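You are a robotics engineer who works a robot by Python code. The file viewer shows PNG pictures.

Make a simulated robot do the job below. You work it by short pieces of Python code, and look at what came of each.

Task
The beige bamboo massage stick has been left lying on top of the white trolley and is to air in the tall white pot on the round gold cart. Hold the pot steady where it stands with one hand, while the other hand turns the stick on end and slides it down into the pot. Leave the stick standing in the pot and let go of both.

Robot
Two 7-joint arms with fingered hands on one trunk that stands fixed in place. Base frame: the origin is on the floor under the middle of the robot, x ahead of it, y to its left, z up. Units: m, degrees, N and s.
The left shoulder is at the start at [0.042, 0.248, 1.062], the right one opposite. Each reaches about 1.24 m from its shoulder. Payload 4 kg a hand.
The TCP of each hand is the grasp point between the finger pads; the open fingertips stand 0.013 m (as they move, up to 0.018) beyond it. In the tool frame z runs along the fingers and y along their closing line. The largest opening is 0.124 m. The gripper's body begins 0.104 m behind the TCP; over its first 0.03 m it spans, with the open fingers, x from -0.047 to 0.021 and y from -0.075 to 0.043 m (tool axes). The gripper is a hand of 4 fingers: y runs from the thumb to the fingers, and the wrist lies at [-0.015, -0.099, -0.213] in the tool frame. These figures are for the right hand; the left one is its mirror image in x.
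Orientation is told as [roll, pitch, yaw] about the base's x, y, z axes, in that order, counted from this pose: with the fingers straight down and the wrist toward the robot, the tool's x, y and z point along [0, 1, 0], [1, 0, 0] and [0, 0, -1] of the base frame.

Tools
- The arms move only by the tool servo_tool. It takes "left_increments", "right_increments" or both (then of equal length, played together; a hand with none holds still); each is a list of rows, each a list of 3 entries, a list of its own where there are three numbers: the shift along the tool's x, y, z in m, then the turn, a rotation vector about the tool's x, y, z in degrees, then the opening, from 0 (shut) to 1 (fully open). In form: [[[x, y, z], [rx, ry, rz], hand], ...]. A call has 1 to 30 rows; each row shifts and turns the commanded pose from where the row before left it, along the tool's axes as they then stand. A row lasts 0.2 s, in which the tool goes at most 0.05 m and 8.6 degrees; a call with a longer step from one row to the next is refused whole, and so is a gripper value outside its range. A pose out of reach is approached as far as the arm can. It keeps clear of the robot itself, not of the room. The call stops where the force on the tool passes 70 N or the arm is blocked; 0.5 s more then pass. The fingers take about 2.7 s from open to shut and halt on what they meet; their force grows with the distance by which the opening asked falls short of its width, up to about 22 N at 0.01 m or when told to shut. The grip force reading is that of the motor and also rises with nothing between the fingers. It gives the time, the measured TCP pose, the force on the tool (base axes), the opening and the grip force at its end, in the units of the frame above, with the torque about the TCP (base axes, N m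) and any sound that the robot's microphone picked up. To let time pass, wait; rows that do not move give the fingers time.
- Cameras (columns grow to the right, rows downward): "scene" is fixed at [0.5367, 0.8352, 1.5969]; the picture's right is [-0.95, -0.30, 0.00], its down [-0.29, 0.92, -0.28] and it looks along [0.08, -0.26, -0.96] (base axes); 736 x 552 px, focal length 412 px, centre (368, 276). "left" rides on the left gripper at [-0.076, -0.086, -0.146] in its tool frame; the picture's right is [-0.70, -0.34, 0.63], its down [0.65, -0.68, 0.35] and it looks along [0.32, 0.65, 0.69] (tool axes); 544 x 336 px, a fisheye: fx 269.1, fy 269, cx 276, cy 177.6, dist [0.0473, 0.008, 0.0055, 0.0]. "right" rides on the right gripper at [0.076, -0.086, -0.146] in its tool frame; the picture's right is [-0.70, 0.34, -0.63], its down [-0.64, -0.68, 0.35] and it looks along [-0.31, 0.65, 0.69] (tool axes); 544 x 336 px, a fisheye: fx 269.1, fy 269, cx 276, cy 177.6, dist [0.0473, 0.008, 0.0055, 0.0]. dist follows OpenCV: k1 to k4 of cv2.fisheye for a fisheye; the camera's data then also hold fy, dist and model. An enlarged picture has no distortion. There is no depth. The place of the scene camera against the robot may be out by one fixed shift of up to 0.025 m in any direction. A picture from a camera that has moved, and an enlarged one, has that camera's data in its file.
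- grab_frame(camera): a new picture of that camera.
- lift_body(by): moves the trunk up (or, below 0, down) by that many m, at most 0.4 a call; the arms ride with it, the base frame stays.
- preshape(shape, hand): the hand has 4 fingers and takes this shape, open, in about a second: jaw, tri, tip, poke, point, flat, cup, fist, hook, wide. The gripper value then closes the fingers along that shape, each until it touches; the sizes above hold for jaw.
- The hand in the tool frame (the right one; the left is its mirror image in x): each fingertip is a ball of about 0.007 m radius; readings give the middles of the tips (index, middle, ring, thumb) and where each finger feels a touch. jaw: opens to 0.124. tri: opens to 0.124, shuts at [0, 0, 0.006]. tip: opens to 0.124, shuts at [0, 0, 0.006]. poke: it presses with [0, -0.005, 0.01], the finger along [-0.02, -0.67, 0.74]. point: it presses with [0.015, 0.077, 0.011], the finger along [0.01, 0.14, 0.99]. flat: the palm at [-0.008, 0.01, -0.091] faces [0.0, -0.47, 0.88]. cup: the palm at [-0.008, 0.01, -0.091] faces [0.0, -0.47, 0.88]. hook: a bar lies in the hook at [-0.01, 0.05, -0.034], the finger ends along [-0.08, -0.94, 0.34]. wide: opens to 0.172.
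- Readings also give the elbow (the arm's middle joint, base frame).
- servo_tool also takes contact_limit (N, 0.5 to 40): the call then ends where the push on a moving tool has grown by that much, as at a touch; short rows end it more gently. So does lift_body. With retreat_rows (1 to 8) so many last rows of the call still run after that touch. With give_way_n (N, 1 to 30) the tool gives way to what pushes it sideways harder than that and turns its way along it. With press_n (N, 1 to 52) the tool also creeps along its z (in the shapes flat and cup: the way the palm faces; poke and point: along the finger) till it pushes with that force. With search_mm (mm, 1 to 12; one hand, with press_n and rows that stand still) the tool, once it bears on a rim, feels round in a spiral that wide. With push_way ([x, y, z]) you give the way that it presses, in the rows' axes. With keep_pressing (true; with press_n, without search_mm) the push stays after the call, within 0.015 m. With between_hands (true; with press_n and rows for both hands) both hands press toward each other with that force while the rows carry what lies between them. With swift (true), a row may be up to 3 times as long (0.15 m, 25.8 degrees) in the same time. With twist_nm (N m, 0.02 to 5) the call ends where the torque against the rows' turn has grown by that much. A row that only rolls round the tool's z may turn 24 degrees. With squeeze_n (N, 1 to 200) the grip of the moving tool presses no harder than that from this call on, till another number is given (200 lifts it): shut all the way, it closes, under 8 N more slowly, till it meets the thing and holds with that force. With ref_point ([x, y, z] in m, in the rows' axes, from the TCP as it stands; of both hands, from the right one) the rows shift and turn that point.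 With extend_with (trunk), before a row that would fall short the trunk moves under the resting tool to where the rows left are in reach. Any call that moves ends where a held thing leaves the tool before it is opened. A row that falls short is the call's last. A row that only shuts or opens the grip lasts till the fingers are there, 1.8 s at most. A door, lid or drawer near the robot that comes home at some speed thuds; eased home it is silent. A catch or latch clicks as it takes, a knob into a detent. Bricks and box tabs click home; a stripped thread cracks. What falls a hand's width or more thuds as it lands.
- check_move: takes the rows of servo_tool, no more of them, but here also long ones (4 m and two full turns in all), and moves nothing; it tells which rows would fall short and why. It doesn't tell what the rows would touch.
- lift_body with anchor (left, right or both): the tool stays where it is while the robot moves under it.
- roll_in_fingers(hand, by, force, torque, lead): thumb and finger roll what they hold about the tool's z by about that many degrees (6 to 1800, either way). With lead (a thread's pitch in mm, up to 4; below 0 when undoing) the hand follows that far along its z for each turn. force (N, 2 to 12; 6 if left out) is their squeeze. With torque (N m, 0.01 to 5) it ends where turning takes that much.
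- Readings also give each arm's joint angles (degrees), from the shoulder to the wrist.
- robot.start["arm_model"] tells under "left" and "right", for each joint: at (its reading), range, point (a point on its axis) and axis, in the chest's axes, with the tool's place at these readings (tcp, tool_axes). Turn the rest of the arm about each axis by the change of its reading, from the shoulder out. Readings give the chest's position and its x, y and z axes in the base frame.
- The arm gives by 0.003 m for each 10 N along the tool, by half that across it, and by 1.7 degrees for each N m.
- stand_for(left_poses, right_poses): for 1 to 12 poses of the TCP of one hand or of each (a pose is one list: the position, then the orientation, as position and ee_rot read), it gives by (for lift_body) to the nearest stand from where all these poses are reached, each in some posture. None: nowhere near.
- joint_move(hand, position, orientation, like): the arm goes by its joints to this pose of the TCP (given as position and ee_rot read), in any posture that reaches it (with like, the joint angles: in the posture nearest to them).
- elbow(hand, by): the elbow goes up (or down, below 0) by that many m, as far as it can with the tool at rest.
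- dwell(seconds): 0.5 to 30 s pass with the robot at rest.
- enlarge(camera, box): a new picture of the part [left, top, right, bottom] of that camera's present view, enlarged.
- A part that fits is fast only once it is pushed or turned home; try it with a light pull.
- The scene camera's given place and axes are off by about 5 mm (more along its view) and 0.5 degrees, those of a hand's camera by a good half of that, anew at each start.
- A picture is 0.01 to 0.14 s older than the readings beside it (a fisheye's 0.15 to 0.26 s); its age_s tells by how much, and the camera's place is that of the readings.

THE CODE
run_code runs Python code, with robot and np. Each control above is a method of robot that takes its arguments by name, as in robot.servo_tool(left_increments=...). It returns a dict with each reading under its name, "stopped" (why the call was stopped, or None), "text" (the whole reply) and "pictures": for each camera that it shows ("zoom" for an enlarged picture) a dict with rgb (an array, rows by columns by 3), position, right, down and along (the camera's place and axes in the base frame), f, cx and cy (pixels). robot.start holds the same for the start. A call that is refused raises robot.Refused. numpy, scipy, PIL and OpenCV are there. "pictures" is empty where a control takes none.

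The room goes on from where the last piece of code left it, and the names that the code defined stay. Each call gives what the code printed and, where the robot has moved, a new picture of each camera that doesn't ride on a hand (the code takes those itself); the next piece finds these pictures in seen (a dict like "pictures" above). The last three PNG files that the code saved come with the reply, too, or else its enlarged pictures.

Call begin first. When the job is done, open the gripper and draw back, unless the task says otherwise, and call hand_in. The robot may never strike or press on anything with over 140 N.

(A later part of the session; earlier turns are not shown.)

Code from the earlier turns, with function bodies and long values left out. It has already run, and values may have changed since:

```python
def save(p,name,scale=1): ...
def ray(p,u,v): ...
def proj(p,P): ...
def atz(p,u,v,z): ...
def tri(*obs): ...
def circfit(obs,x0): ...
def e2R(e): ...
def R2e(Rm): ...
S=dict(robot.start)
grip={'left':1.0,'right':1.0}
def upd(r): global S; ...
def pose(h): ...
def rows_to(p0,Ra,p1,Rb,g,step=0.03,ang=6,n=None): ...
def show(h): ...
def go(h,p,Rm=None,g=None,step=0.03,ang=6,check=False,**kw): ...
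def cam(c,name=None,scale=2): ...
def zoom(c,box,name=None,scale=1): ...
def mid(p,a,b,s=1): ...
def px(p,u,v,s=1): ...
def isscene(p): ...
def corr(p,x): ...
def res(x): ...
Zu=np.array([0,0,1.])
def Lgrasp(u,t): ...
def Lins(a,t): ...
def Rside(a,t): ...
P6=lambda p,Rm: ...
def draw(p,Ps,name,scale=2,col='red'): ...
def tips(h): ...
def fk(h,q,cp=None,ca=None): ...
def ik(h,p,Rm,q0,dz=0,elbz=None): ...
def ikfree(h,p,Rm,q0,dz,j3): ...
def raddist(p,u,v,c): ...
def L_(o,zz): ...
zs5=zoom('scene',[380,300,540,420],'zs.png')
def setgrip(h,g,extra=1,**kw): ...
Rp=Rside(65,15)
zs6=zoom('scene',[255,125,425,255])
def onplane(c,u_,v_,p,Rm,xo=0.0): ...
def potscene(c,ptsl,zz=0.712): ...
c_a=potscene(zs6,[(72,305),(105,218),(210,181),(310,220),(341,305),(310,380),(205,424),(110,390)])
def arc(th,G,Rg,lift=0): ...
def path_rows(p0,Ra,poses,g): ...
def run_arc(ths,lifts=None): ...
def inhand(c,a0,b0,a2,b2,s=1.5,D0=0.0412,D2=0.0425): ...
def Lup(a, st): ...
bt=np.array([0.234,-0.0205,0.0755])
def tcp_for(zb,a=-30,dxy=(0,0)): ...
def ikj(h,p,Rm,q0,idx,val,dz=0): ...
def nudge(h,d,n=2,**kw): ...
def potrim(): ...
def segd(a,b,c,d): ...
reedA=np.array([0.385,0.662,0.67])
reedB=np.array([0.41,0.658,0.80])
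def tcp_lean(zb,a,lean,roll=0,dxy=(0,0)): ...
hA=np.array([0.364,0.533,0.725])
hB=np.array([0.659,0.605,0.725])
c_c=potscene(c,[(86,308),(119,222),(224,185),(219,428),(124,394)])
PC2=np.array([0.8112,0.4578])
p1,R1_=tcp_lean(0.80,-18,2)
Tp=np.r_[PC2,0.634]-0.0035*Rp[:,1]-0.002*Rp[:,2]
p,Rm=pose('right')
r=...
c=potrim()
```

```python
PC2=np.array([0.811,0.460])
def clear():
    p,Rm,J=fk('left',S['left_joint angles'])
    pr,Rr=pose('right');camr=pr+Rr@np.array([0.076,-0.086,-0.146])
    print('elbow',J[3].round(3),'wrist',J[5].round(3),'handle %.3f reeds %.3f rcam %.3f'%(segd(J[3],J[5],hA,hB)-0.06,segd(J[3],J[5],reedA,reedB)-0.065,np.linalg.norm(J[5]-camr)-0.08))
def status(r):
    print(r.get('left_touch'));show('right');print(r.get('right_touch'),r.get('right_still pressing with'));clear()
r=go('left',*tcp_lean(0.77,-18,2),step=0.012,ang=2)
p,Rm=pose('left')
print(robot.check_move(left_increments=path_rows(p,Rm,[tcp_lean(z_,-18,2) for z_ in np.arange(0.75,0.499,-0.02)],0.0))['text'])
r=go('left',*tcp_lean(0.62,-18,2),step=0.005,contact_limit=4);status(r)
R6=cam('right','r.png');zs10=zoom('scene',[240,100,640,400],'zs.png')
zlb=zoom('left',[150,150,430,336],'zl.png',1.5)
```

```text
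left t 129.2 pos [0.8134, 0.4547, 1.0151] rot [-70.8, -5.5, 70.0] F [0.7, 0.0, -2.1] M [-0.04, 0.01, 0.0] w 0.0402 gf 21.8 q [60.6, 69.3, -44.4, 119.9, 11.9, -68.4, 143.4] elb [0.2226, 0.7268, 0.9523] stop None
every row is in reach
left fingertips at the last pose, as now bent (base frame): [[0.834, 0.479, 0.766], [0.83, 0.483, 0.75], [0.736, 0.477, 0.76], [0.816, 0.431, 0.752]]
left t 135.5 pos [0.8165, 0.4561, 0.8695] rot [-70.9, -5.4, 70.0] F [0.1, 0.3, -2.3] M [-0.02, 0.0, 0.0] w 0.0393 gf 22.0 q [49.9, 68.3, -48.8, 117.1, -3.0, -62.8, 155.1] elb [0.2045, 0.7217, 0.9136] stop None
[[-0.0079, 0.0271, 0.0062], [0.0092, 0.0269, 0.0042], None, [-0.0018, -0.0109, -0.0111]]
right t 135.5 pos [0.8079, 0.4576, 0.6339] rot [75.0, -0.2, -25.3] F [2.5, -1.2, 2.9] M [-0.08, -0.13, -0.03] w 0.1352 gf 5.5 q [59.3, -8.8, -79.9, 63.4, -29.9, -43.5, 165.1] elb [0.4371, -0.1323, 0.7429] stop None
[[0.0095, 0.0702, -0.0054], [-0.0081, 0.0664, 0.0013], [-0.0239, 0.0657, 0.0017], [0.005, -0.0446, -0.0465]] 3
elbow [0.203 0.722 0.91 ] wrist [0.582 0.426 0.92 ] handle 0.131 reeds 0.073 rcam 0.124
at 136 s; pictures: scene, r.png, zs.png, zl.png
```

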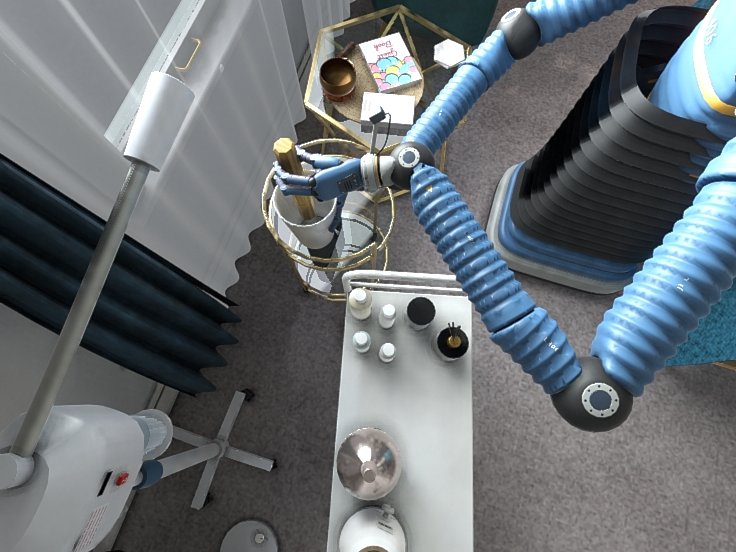

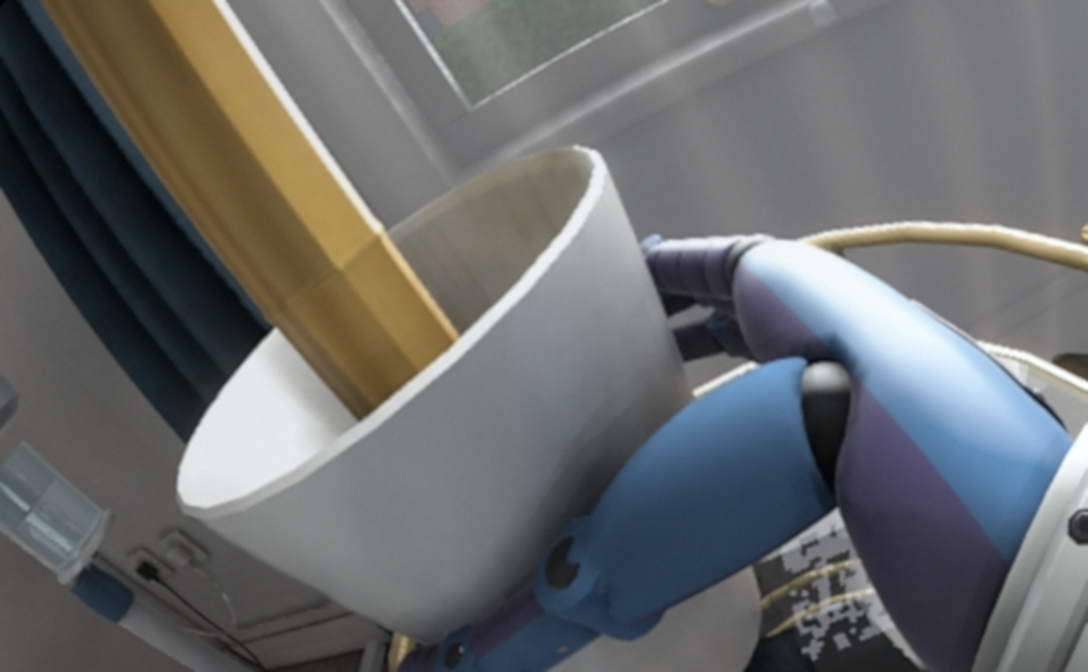

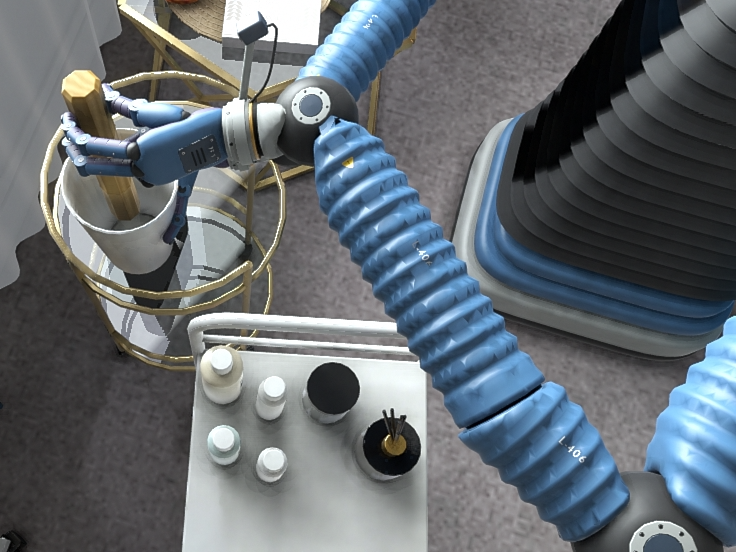

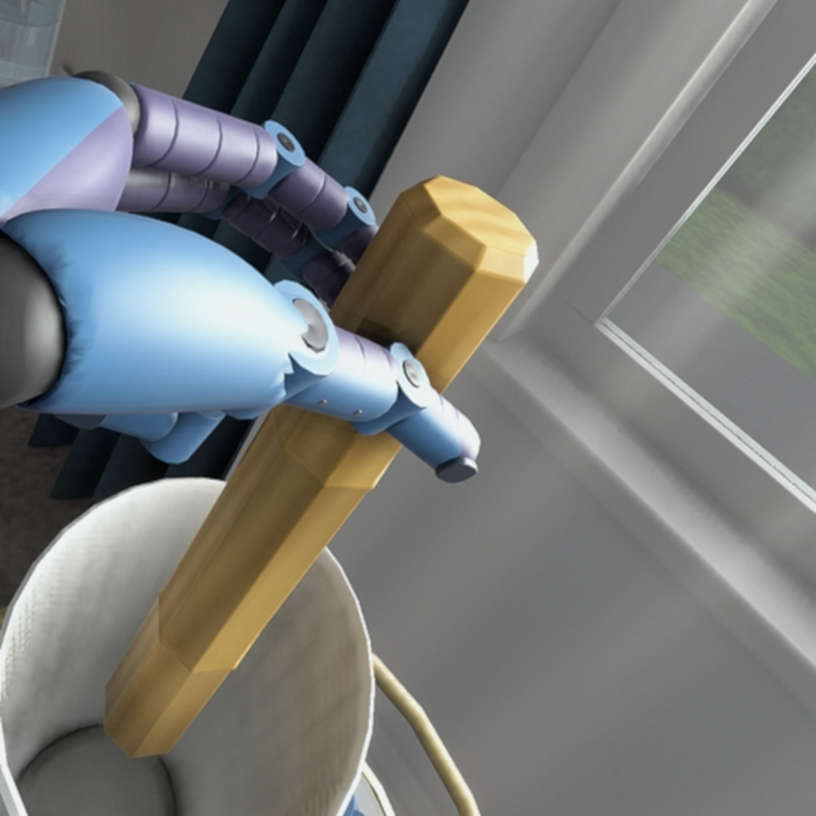

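```python
r=go('left',*tcp_lean(0.55,-18,2),step=0.005,contact_limit=3);status(r)
zs10=zoom('scene',[240,100,640,400],'zs.png')
zlb=zoom('left',[150,150,430,336],'zl.png',1.5)
R6=cam('right','r.png')
```

```text
left t 138.9 pos [0.8163, 0.4554, 0.7961] rot [-70.9, -5.5, 70.0] F [-0.6, -0.2, -2.8] M [-0.02, 0.02, -0.03] w 0.0384 gf 21.7 q [45.4, 66.5, -51.0, 114.0, -10.7, -60.6, 160.8] elb [0.1983, 0.7143, 0.8847] stop None
[[-0.0076, 0.0268, 0.0054], [0.0092, 0.0267, 0.0065], None, [-0.002, -0.0107, -0.011]]
right t 138.9 pos [0.8079, 0.4577, 0.6337] rot [75.0, -0.2, -25.3] F [1.4, -2.4, 2.5] M [-0.09, -0.12, -0.06] w 0.1352 gf 6.3 q [59.3, -8.8, -79.8, 63.3, -30.0, -43.4, 165.0] elb [0.4384, -0.1341, 0.7402] stop None
[[0.0085, 0.0698, -0.0048], [-0.0078, 0.0664, 0.0008], [-0.0241, 0.0665, 0.0019], [0.0051, -0.0453, -0.0461]] 3
elbow [0.199 0.715 0.885] wrist [0.582 0.426 0.847] handle 0.078 reeds 0.042 rcam 0.066
at 139 s; pictures: scene, zs.png, zl.png, r.png
```

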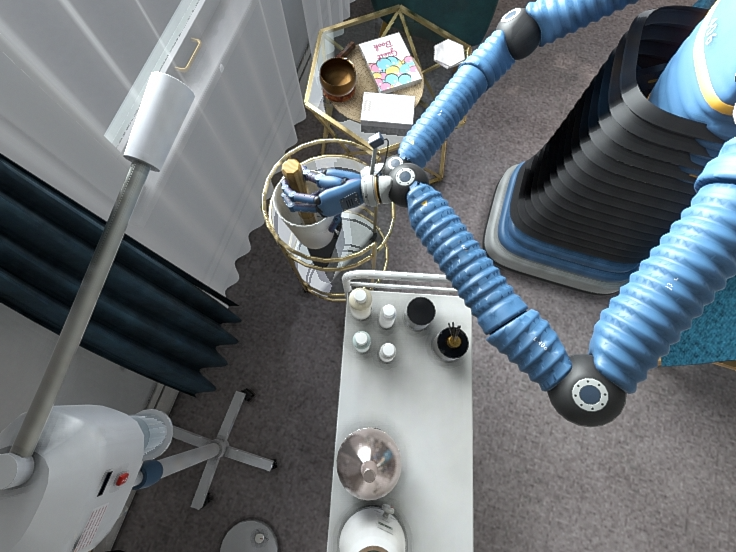

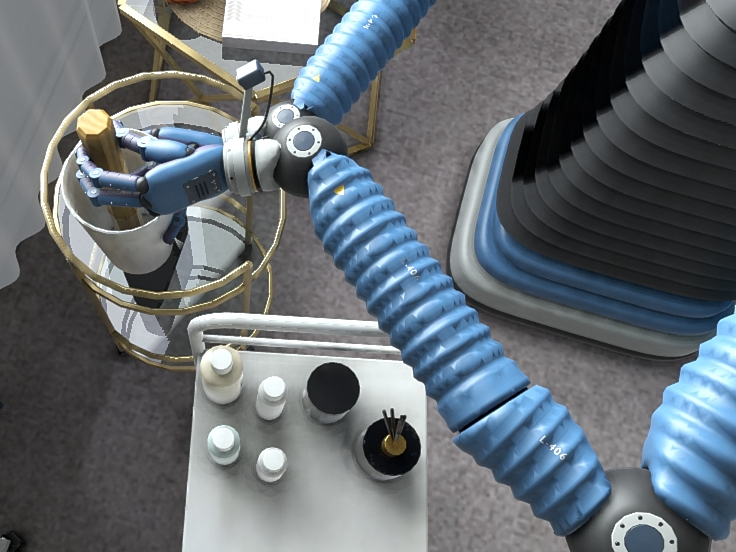

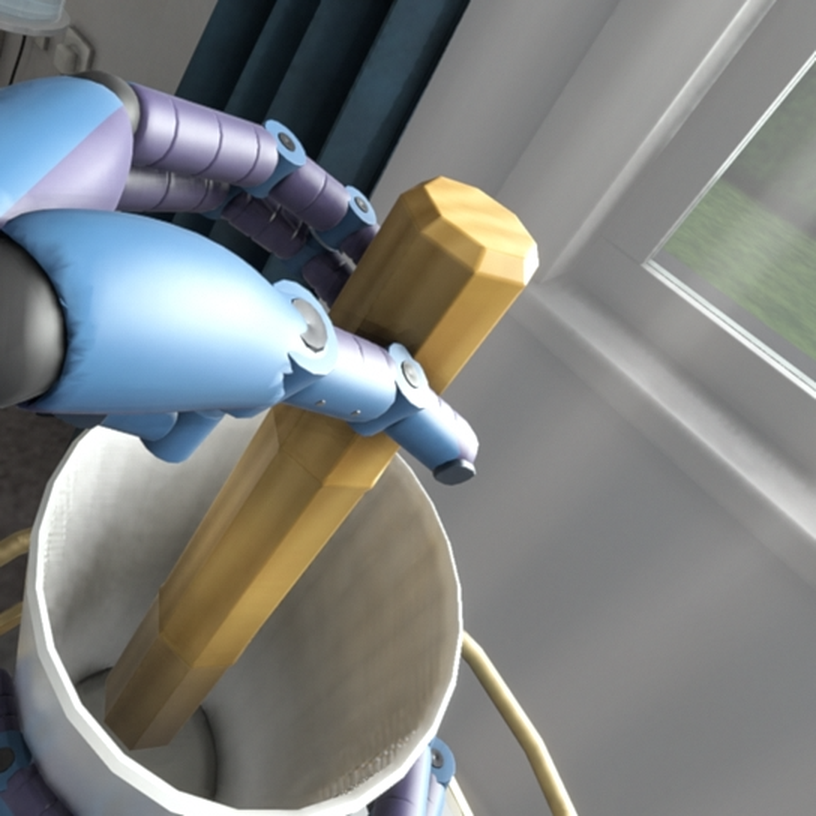

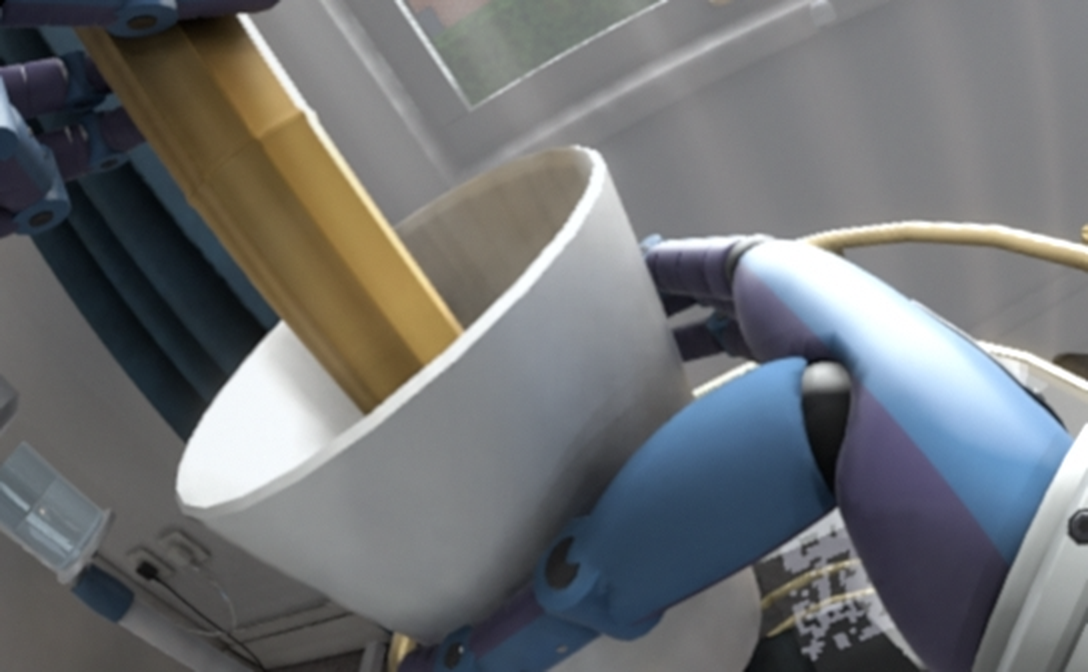

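```python
r=go('left',*tcp_lean(0.535,-18,1),step=0.004,ang=0.5,contact_limit=3)
if not r['stopped']:
    r=go('left',*tcp_lean(0.492,-18,1),step=0.002,contact_limit=3)
status(r)
r=upd(robot.dwell(seconds=0.6));print(r['left_force'],r['right_force'])
p,Rm=pose('left');print('bottom',p+Rm@bt)
zs10=zoom('scene',[240,100,640,400],'zs.png')
zlb=zoom('left',[150,150,430,336],'zl.png',1.5)
R6=cam('right','r.png')
```

```text
left t 140.2 pos [0.8106, 0.4577, 0.7837] rot [-72.3, -5.1, 70.5] F [-0.3, -0.1, -1.4] M [-0.03, 0.0, 0.02] w 0.0384 gf 21.8 q [37.7, 64.1, -43.3, 113.7, -13.7, -59.6, 160.0] elb [0.1853, 0.704, 0.8561] stop None
left t 146.0 pos [0.8118, 0.4612, 0.7564] rot [-72.9, -6.0, 70.6] F [1.0, 0.4, -2.1] M [-0.04, 0.0, 0.0] w 0.0389 gf 21.8 q [27.7, 57.9, -31.5, 111.7, -17.7, -56.0, 154.2] elb [0.1643, 0.6787, 0.7927] stop stopped in row 23 (left hand): the arm was blocked (forearm on something outside); the commanded pose is now the measured one
[[-0.0092, 0.0268, 0.0052], [0.0083, 0.0264, 0.0062], None, [-0.0022, -0.0108, -0.0114]]
right t 146.0 pos [0.807, 0.4585, 0.6326] rot [75.0, -0.2, -25.3] F [-1.3, -0.3, 2.6] M [-0.09, -0.04, -0.05] w 0.1325 gf 5.6 q [59.1, -9.0, -79.7, 62.9, -30.2, -43.2, 165.0] elb [0.4354, -0.1319, 0.7403] stop stopped in row 23 (left hand): the arm was blocked (forearm on something outside); the commanded pose is now the measured one
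[[0.0092, 0.0697, -0.0049], [-0.0077, 0.0672, 0.0014], [-0.0238, 0.0656, 0.0025], [0.0051, -0.0474, -0.0409]] 3
elbow [0.167 0.679 0.792] wrist [0.578 0.43  0.799] handle 0.011 reeds 0.042 rcam 0.041
[0.6, 0.5, -2.1] [-0.8, 0.4, 2.9]
bottom [0.8179 0.4664 0.5096]
at 147 s; hardest press of base, trunk or arm so far: 81 N; pictures: scene, zs.png, zl.png, r.png
```

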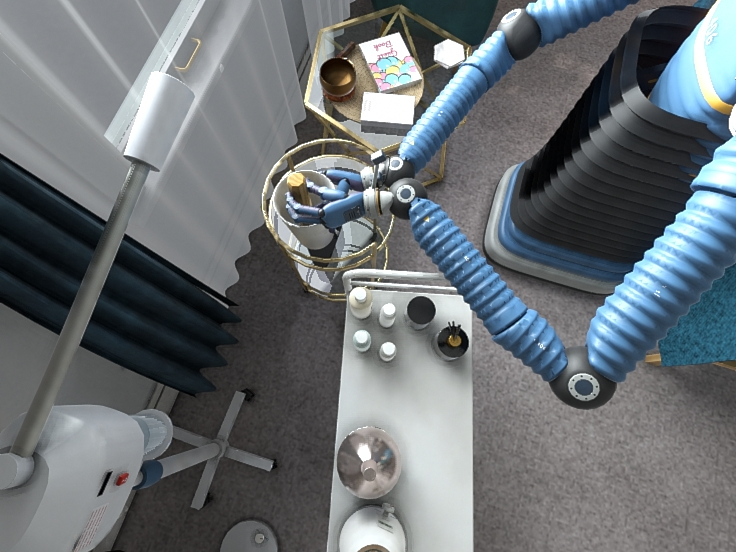

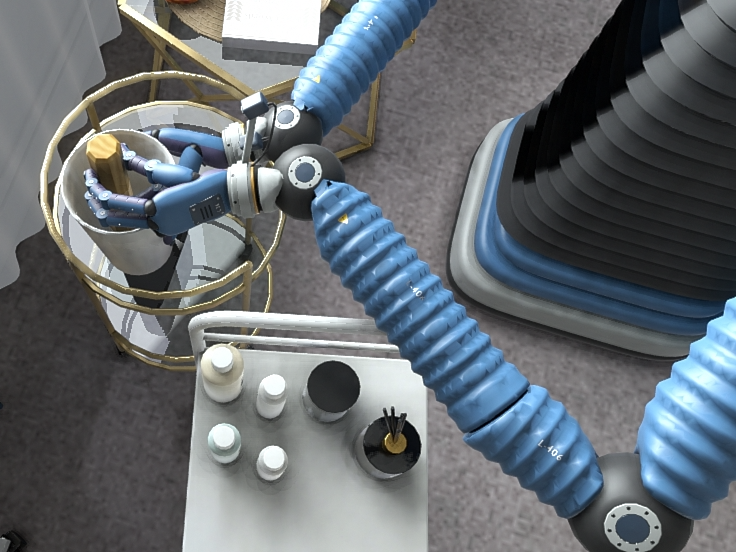

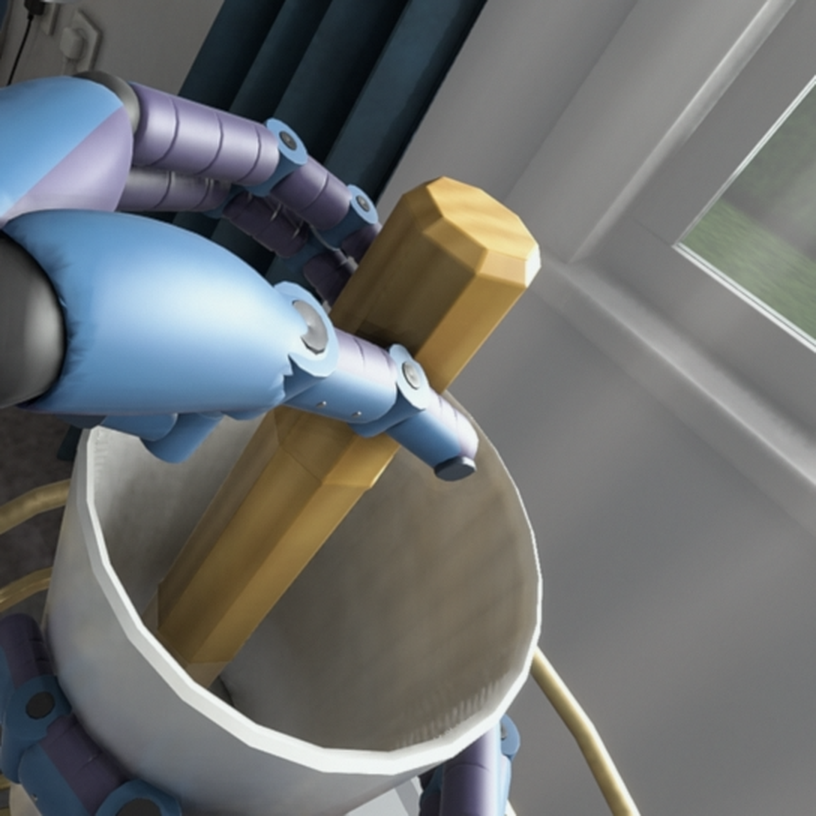

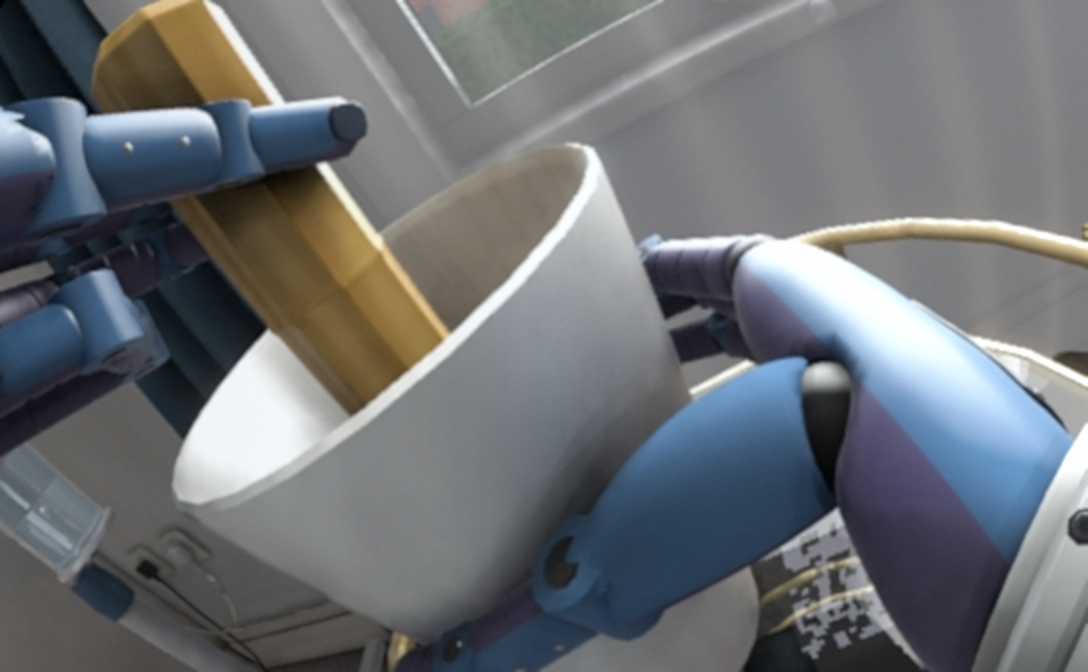

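```python
r=upd(robot.elbow(hand='left',by=0.10));print(r['text']);status(r)
p,Rm=pose('left');print('bottom',p+Rm@bt)
zs10=zoom('scene',[240,100,640,400],'zs.png')
R6=cam('right','r.png')
```

```text
clock: 148.1
left_position: [0.8117, 0.4616, 0.7544]
left_ee_rot: [-72.9, -5.9, 70.5]
left_force: [-0.5, 0.2, -1.3]
left_moment: [0.02, 0.01, 0.01]
left_gripper_width: 0.0393
left_grip_force: 22.0
left_shape: tri
left_fingertips: [[-0.0082, 0.031, 0.0063], [0.0088, 0.0307, 0.0058], [0.0236, -0.0053, -0.0801], [0.0, -0.0226, 0.0076]]
left_touch: [[-0.0094, 0.0281, 0.0046], [0.009, 0.0263, 0.0049], -, [-0.0019, -0.0114, -0.0106]]
left_joint angles: [48.9, 67.4, -60.5, 111.9, -17.4, -60.4, 170.3]
left_elbow: [0.2036, 0.716, 0.8957]
right_position: [0.8085, 0.4583, 0.6329]
right_ee_rot: [74.9, 0.0, -25.1]
right_force: [-1.7, 0.4, 3.8]
right_still pressing with: 3
right_moment: [-0.08, 0.03, 0.0]
right_gripper_width: 0.1315
right_grip_force: 5.8
right_shape: wide
right_fingertips: [[0.009, 0.0736, 0.0019], [-0.0093, 0.0732, 0.0017], [-0.0248, 0.0707, -0.0003], [0.0002, -0.0729, -0.0018]]
right_touch: [[0.0085, 0.0685, -0.0052], [-0.0084, 0.0663, 0.002], [-0.0235, 0.0647, 0.0014], [0.0041, -0.0498, -0.0394]]
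right_joint angles: [59.2, -8.8, -79.6, 63.3, -29.8, -43.3, 164.7]
right_elbow: [0.4375, -0.1324, 0.7407]
trunk travel left (down, up): [-0.224, 0.253]
chest position: [0.008, 0.0048, 1.0634]
chest axes: [[0.9871, -0.0007, -0.1602], [-0.0001, 1.0, -0.005], [0.1602, 0.0049, 0.9871]]
hardest press of base, trunk or arm so far: 81 N
stops so far: 1
[[-0.0094, 0.0281, 0.0046], [0.009, 0.0263, 0.0049], None, [-0.0019, -0.0114, -0.0106]]
right t 148.1 pos [0.8085, 0.4583, 0.6329] rot [74.9, 0.0, -25.1] F [-1.7, 0.4, 3.8] M [-0.08, 0.03, 0.0] w 0.1315 gf 5.8 q [59.2, -8.8, -79.6, 63.3, -29.8, -43.3, 164.7] elb [0.4375, -0.1324, 0.7407] stop None
[[0.0085, 0.0685, -0.0052], [-0.0084, 0.0663, 0.002], [-0.0235, 0.0647, 0.0014], [0.0041, -0.0498, -0.0394]] 3
elbow [0.204 0.717 0.894] wrist [0.578 0.429 0.8  ] handle 0.050 reeds 0.030 rcam 0.043
bottom [0.8165 0.4651 0.5077]
at 148 s; hardest press of base, trunk or arm so far: 81 N; pictures: scene, zs.png, r.png
```

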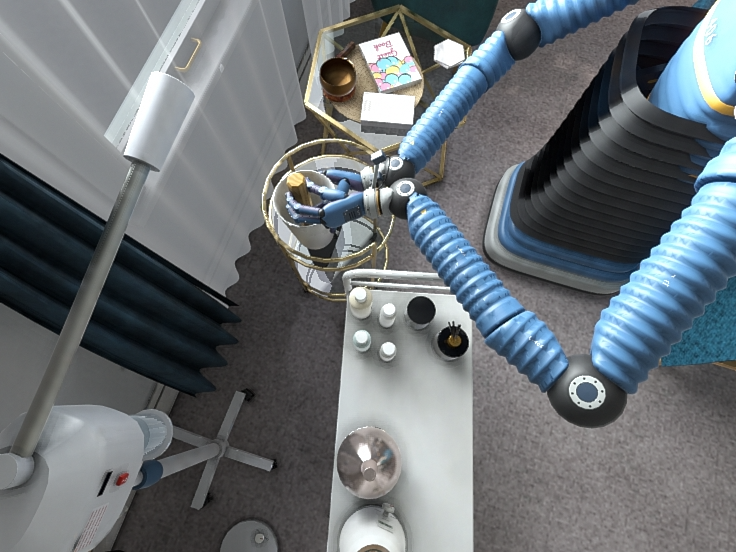

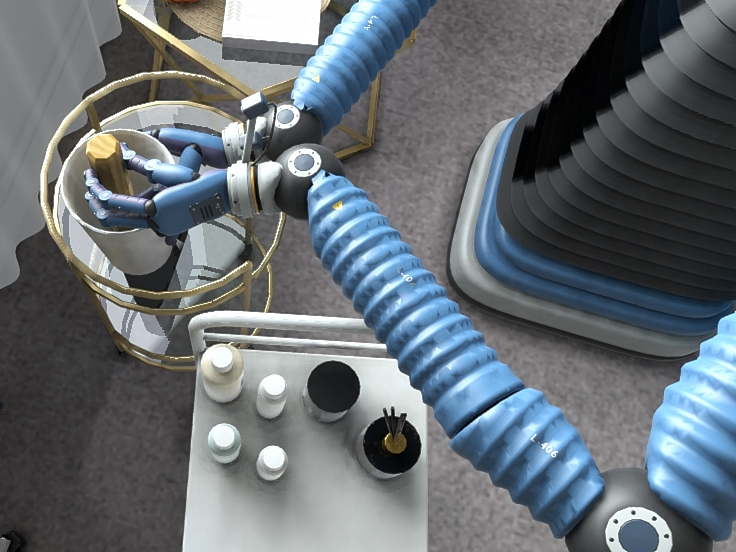

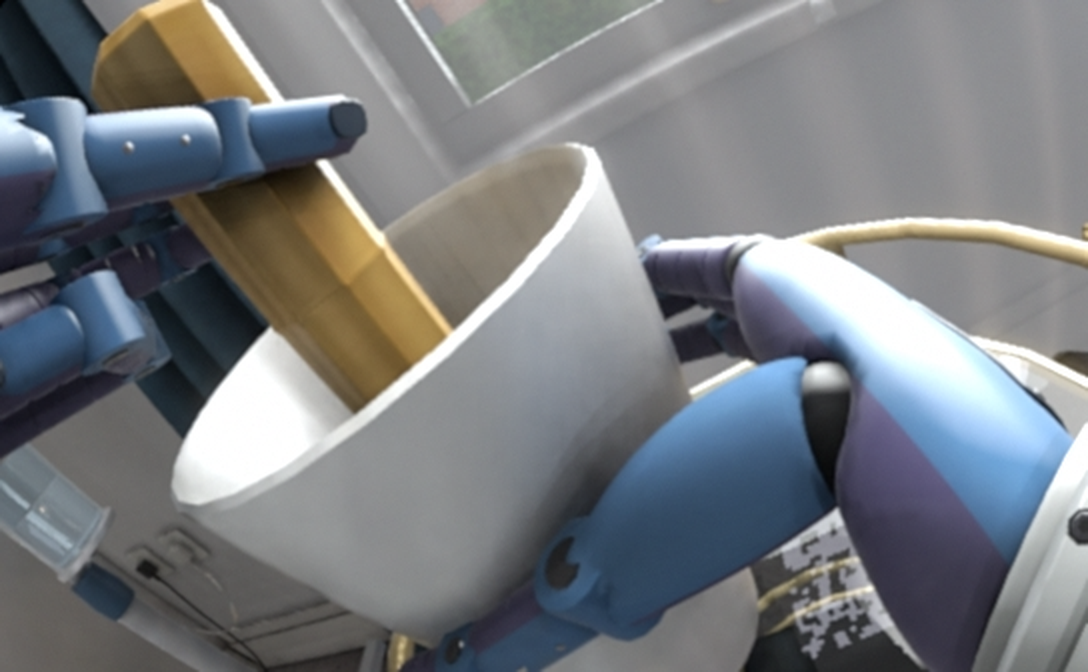

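```python
def keep_elbow(zmin=0.86,target=0.895):
    if S['left_elbow'][2]<zmin:
        upd(robot.elbow(hand='left',by=float(target-S['left_elbow'][2])));print('elbow raised',S['left_elbow'],S['left_joint angles'])
for i in range(5):
    keep_elbow()
    p,Rm=pose('left')
    r=upd(robot.servo_tool(left_increments=[[(Rm.T@np.array([0,0,-0.0015])).tolist(),[0,0,0],0.0]]*2,contact_limit=3))
    show('left')
    r2=upd(robot.dwell(seconds=0.5));print('mean F',r2['left_force'],r2.get('left_mean force'),S['left_elbow'])
    if r['stopped'] or r2['left_force'][2]>-0.6: break
status(r2)
p,Rm=pose('left');print('bottom',p+Rm@bt)
R6=cam('right','r.png')
```

```text
left t 149.6 pos [0.8134, 0.4599, 0.7514] rot [-72.8, -5.9, 70.5] F [0.2, -0.4, -1.1] M [-0.03, -0.02, -0.04] w 0.0393 gf 22.5 q [45.7, 66.5, -56.9, 111.5, -17.9, -59.8, 169.0] elb [0.2002, 0.7146, 0.8872] stop None
mean F [0.8, 0.2, -2.2] [0.01, 0.06, -2.34] [0.2002, 0.7146, 0.8872]
left t 151.0 pos [0.8121, 0.4603, 0.7492] rot [-72.8, -5.9, 70.5] F [0.3, 0.1, -2.0] M [-0.02, -0.01, -0.01] w 0.0393 gf 22.0 q [41.9, 65.4, -52.5, 111.3, -18.4, -59.1, 167.2] elb [0.1938, 0.7097, 0.8706] stop None
mean F [0.2, 0.4, -3.0] [-0.07, -0.17, -2.17] [0.1938, 0.7097, 0.8706]
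left t 152.3 pos [0.8111, 0.461, 0.7455] rot [-72.8, -5.9, 70.5] F [-0.4, -0.1, -1.3] M [0.03, 0.04, 0.0] w 0.0393 gf 22.1 q [38.8, 64.3, -48.6, 111.2, -18.7, -58.5, 165.4] elb [0.1897, 0.7059, 0.8551] stop None
mean F [0.4, -0.8, -2.2] [-0.14, -0.11, -2.22] [0.1897, 0.7059, 0.8551]
elbow raised [0.2036, 0.7157, 0.8995] [49.4, 67.2, -62.6, 111.1, -18.6, -60.4, 172.0]
left t 154.9 pos [0.8118, 0.4602, 0.744] rot [-72.8, -5.9, 70.6] F [0.0, 0.7, -1.6] M [-0.02, 0.02, 0.03] w 0.0387 gf 22.4 q [47.0, 66.7, -59.2, 111.1, -18.6, -60.0, 170.5] elb [0.2017, 0.7108, 0.8889] stop None
mean F [0.2, -0.3, -2.3] [0.09, -0.38, -2.11] [0.2017, 0.7108, 0.8889]
left t 156.3 pos [0.812, 0.4601, 0.7415] rot [-72.8, -6.0, 70.6] F [0.2, 0.2, -1.4] M [-0.01, 0.0, 0.01] w 0.039 gf 22.2 q [43.4, 65.6, -55.1, 110.8, -19.1, -59.3, 168.9] elb [0.1963, 0.7098, 0.8756] stop None
mean F [0.0, 0.1, -3.5] [-0.08, 0.02, -2.14] [0.196, 0.7093, 0.8754]
[[-0.0096, 0.0271, 0.0041], [0.0092, 0.026, 0.0048], None, [-0.0014, -0.0109, -0.0099]]
right t 156.8 pos [0.8087, 0.458, 0.6325] rot [75.2, -0.2, -25.2] F [1.1, -0.2, 2.1] M [-0.08, -0.08, -0.03] w 0.1343 gf 5.5 q [58.9, -8.9, -79.6, 63.1, -30.3, -43.1, 165.0] elb [0.4363, -0.1335, 0.74] stop None
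[[0.009, 0.0692, -0.0051], [-0.0078, 0.0673, 0.001], [-0.0247, 0.0653, 0.0022], [0.0043, -0.0452, -0.0447]] 3
elbow [0.198 0.71  0.874] wrist [0.578 0.429 0.786] handle 0.035 reeds 0.027 rcam 0.038
bottom [0.8162 0.4635 0.4943]
at 157 s; hardest press of base, trunk or arm so far: 81 N; pictures: scene, r.png
```

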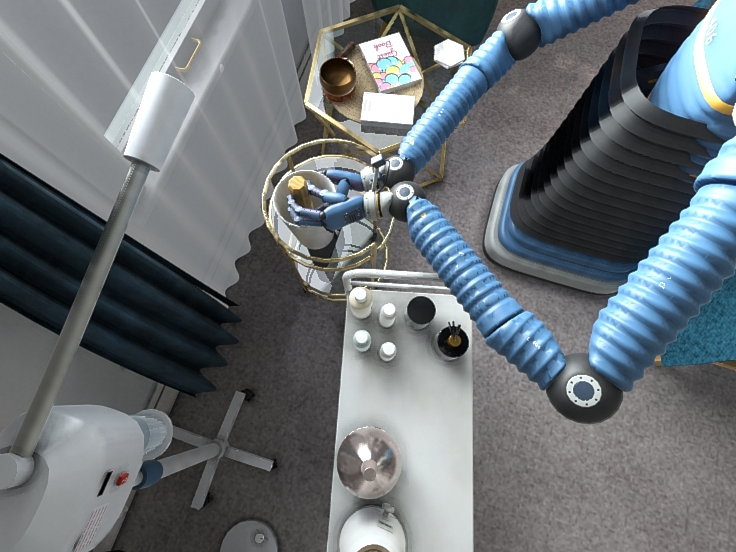

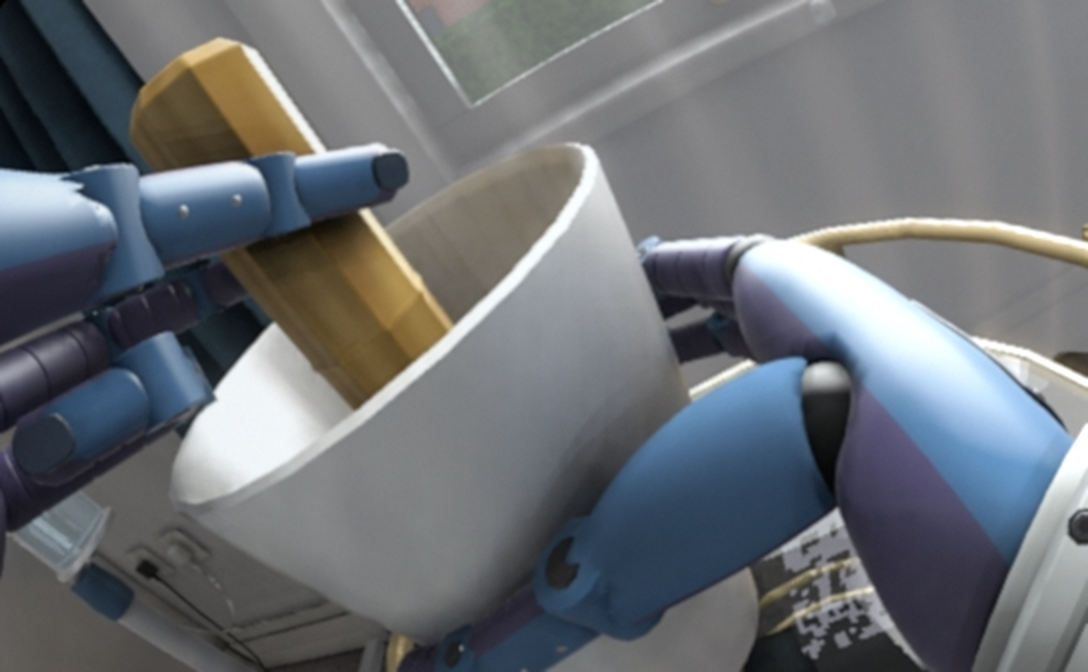

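```python
arc_pts=[(190,417),(197,402),(210,390),(228,382),(248,379),(268,380),(287,386)]
for zz in (0.46,0.47,0.48,0.49,0.50,0.51):
    rr=[np.hypot(*(atz(zs6,a,b,zz)[:2]-c_a[:2])) for a,b in arc_pts]
    print(zz,np.round(rr,4),'wall',round(0.0756-0.003-(0.712-zz)*0.118,4))
foot=[(232,513),(258,518),(290,511),(315,495)]
for zz in (0.47,0.48,0.49,0.50,0.51):
    print('foot',zz,np.round([np.hypot(*(atz(zs6,a,b,zz)[:2]-c_a[:2])) for a,b in foot],4))
zr5=zoom('right',[0,120,200,336],'zr.png',1.5)
zlb=zoom('left',[130,170,430,336],'zl.png',1.5)
c=zoom('scene',[265,160,375,260],'zs.png')
```

```text
0.46 [0.0642 0.0683 0.07   0.0696 0.0678 0.0659 0.0632] wall 0.0429
0.47 [0.0602 0.0639 0.0653 0.0647 0.063  0.0614 0.0592] wall 0.044
0.48 [0.0563 0.0596 0.0606 0.0599 0.0583 0.057  0.0552] wall 0.0452
0.49 [0.0526 0.0553 0.056  0.0551 0.0535 0.0526 0.0514] wall 0.0464
0.5 [0.0491 0.0512 0.0514 0.0503 0.0488 0.0482 0.0478] wall 0.0476
0.51 [0.0457 0.0471 0.0468 0.0455 0.0441 0.044  0.0443] wall 0.0488
foot 0.47 [0.0418 0.0414 0.0423 0.0457]
foot 0.48 [0.0446 0.0451 0.0461 0.0487]
foot 0.49 [0.0475 0.0488 0.0499 0.0518]
foot 0.5 [0.0506 0.0525 0.0537 0.0551]
foot 0.51 [0.0538 0.0563 0.0576 0.0584]
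at 157 s; hardest press of base, trunk or arm so far: 81 N; pictures: zr.png, zl.png, zs.png
```

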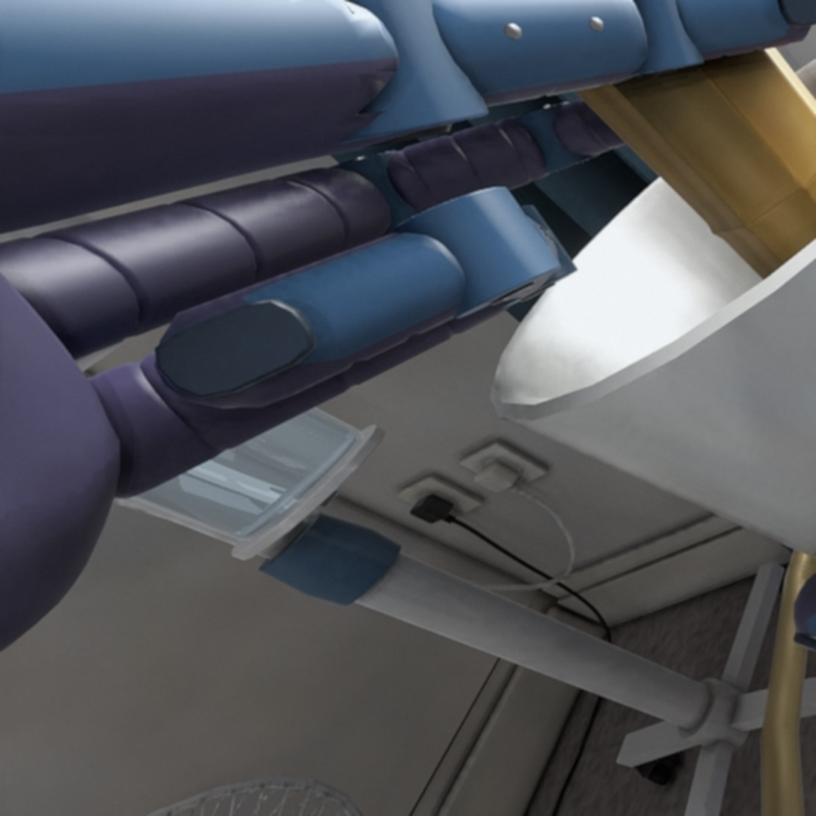

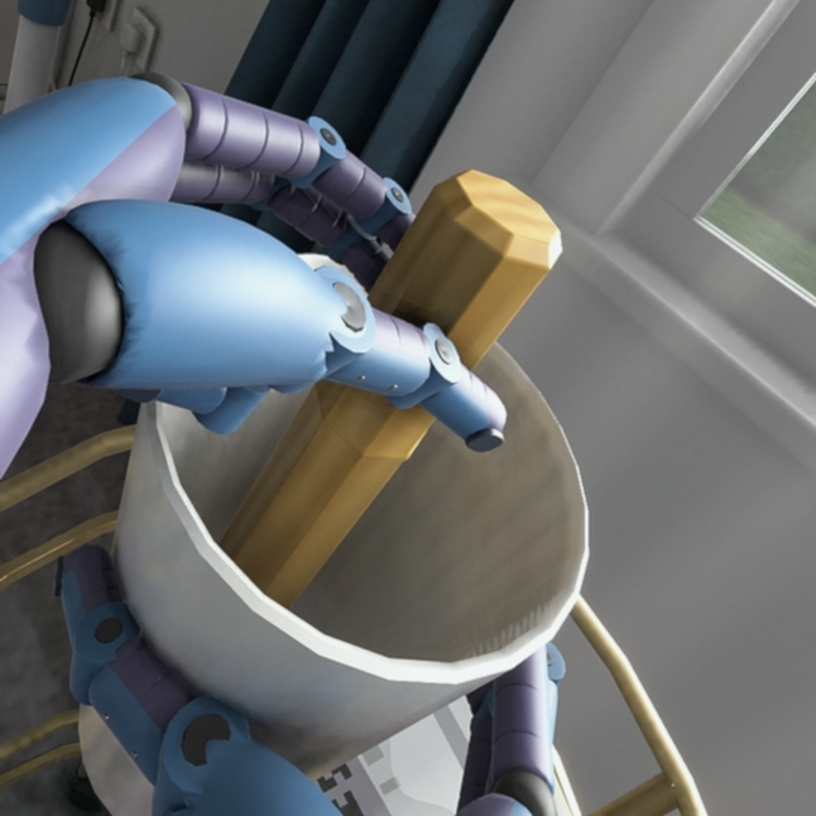

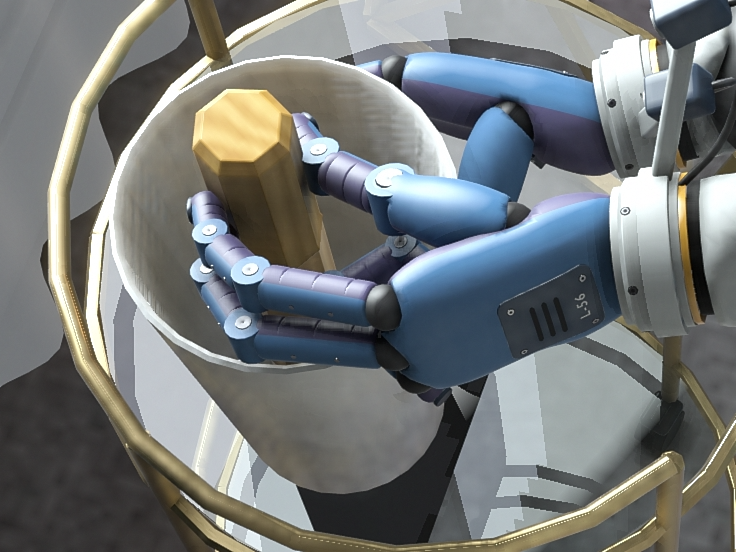

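```python
zr6=zoom('right',[40,10,320,270],'zr.png',1.5)
top=tri((c,245,135),mid(R6,(133,122),(262,62),2)[0]);print(top)
n1=mid(R6,(313,368),(420,277),2);o,d=ray(*n1[0]);print('node1 by width',o+d*0.0425/2/np.sin(n1[1]/2), raddist(*n1[0],[0.813,0.462]))
print('top ring',raddist(*mid(R6,(133,122),(262,62),2)[0],[0.813,0.462]))
```

```text
(array([0.8163, 0.4624, 0.7859]), [np.float64(0.0016405315165325387), np.float64(0.0016405315165322987)])
node1 by width [0.8152 0.4673 0.7021] (np.float64(0.0034), np.float64(0.703))
top ring (np.float64(0.0001), np.float64(0.784))
at 157 s; hardest press of base, trunk or arm so far: 81 N; pictures: zr.png
```

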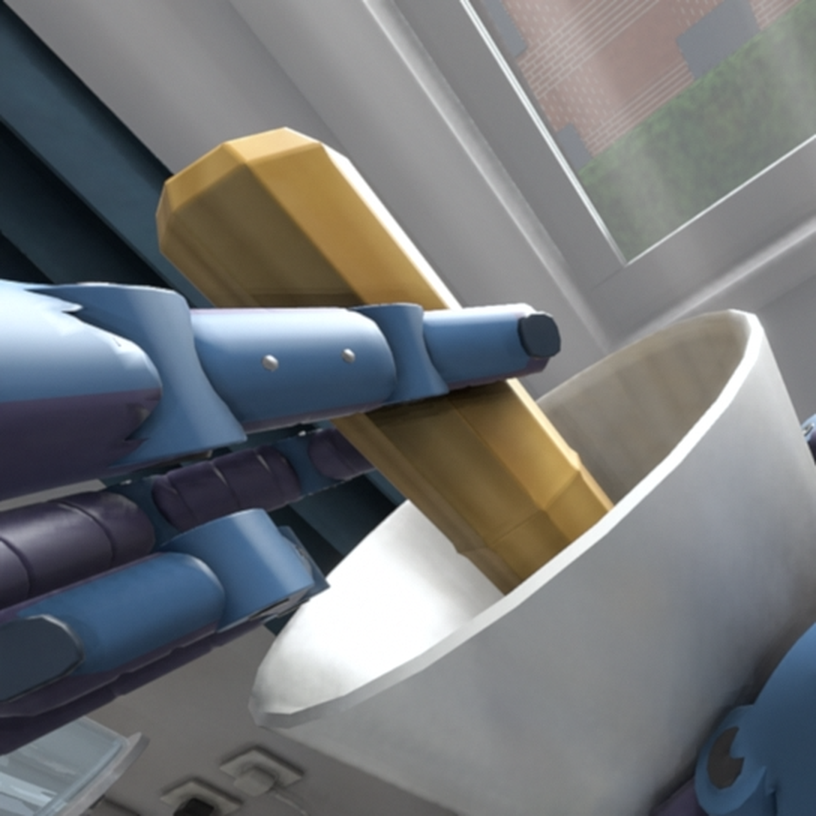

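```python
for i in range(3):
    keep_elbow(0.88,0.90)
    p,Rm=pose('left')
    r=upd(robot.servo_tool(left_increments=[[(Rm.T@np.array([0,0,-0.00125])).tolist(),[0,0,0],0.0]]*2,contact_limit=3))
    show('left')
    r2=upd(robot.dwell(seconds=0.5));print('mean F',r2.get('left_mean force'),r2.get('left_touch'),S['left_elbow']);clear()
    if r['stopped'] or r2['left_mean force'][2]>-1.2 or r2['left_touch'][2] is not None: break
status(r2)
zr6=zoom('right',[40,10,320,270],'zr.png',1.5)
```

```text
elbow raised [0.207, 0.7139, 0.8939] [49.1, 67.0, -62.2, 111.0, -18.9, -60.3, 172.0]
left t 158.5 pos [0.8118, 0.46, 0.7384] rot [-72.8, -5.9, 70.6] F [-0.4, -0.9, -2.7] M [-0.02, -0.02, 0.03] w 0.039 gf 22.0 q [46.8, 66.4, -59.6, 110.7, -19.2, -59.9, 170.9] elb [0.1994, 0.71, 0.8838] stop None
mean F [0.13, -0.07, -1.93] [[-0.009, 0.0267, 0.0044], [0.009, 0.026, 0.0053], None, [-0.0024, -0.0112, -0.0101]] [0.1994, 0.71, 0.8838]
elbow [0.203 0.713 0.884] wrist [0.578 0.429 0.782] handle 0.036 reeds 0.026 rcam 0.036
left t 160.2 pos [0.8117, 0.4608, 0.7348] rot [-72.8, -6.0, 70.6] F [0.2, 1.5, 0.3] M [0.02, 0.02, 0.03] w 0.039 gf 21.5 q [43.3, 65.6, -55.4, 110.7, -19.6, -59.3, 169.4] elb [0.1972, 0.7096, 0.8705] stop stopped in row 2 (left hand): the force on the tool changed by as much as was asked; the commanded pose now lies on the row's line, as far along as the tool got
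mean F [0.02, 0.11, 0.97] [[-0.0092, 0.0267, 0.0048], [0.0084, 0.0267, 0.0057], None, [-0.0035, -0.0118, -0.0098]] [0.1972, 0.7096, 0.8705]
elbow [0.196 0.71  0.871] wrist [0.577 0.429 0.78 ] handle 0.030 reeds 0.026 rcam 0.037
[[-0.0092, 0.0267, 0.0048], [0.0084, 0.0267, 0.0057], None, [-0.0035, -0.0118, -0.0098]]
right t 160.7 pos [0.8086, 0.4581, 0.6324] rot [75.1, -0.2, -25.2] F [0.4, -2.0, 2.8] M [-0.05, -0.07, 0.04] w 0.1343 gf 6.2 q [59.0, -8.9, -79.5, 63.1, -30.3, -43.1, 164.9] elb [0.4351, -0.1325, 0.7367] stop None
[[0.0088, 0.0685, -0.005], [-0.0086, 0.0663, 0.0008], [-0.024, 0.0649, 0.0011], [0.0046, -0.0451, -0.045]] 3
elbow [0.196 0.71  0.871] wrist [0.577 0.429 0.78 ] handle 0.030 reeds 0.026 rcam 0.037
at 161 s; hardest press of base, trunk or arm so far: 81 N; pictures: scene, zr.png
```

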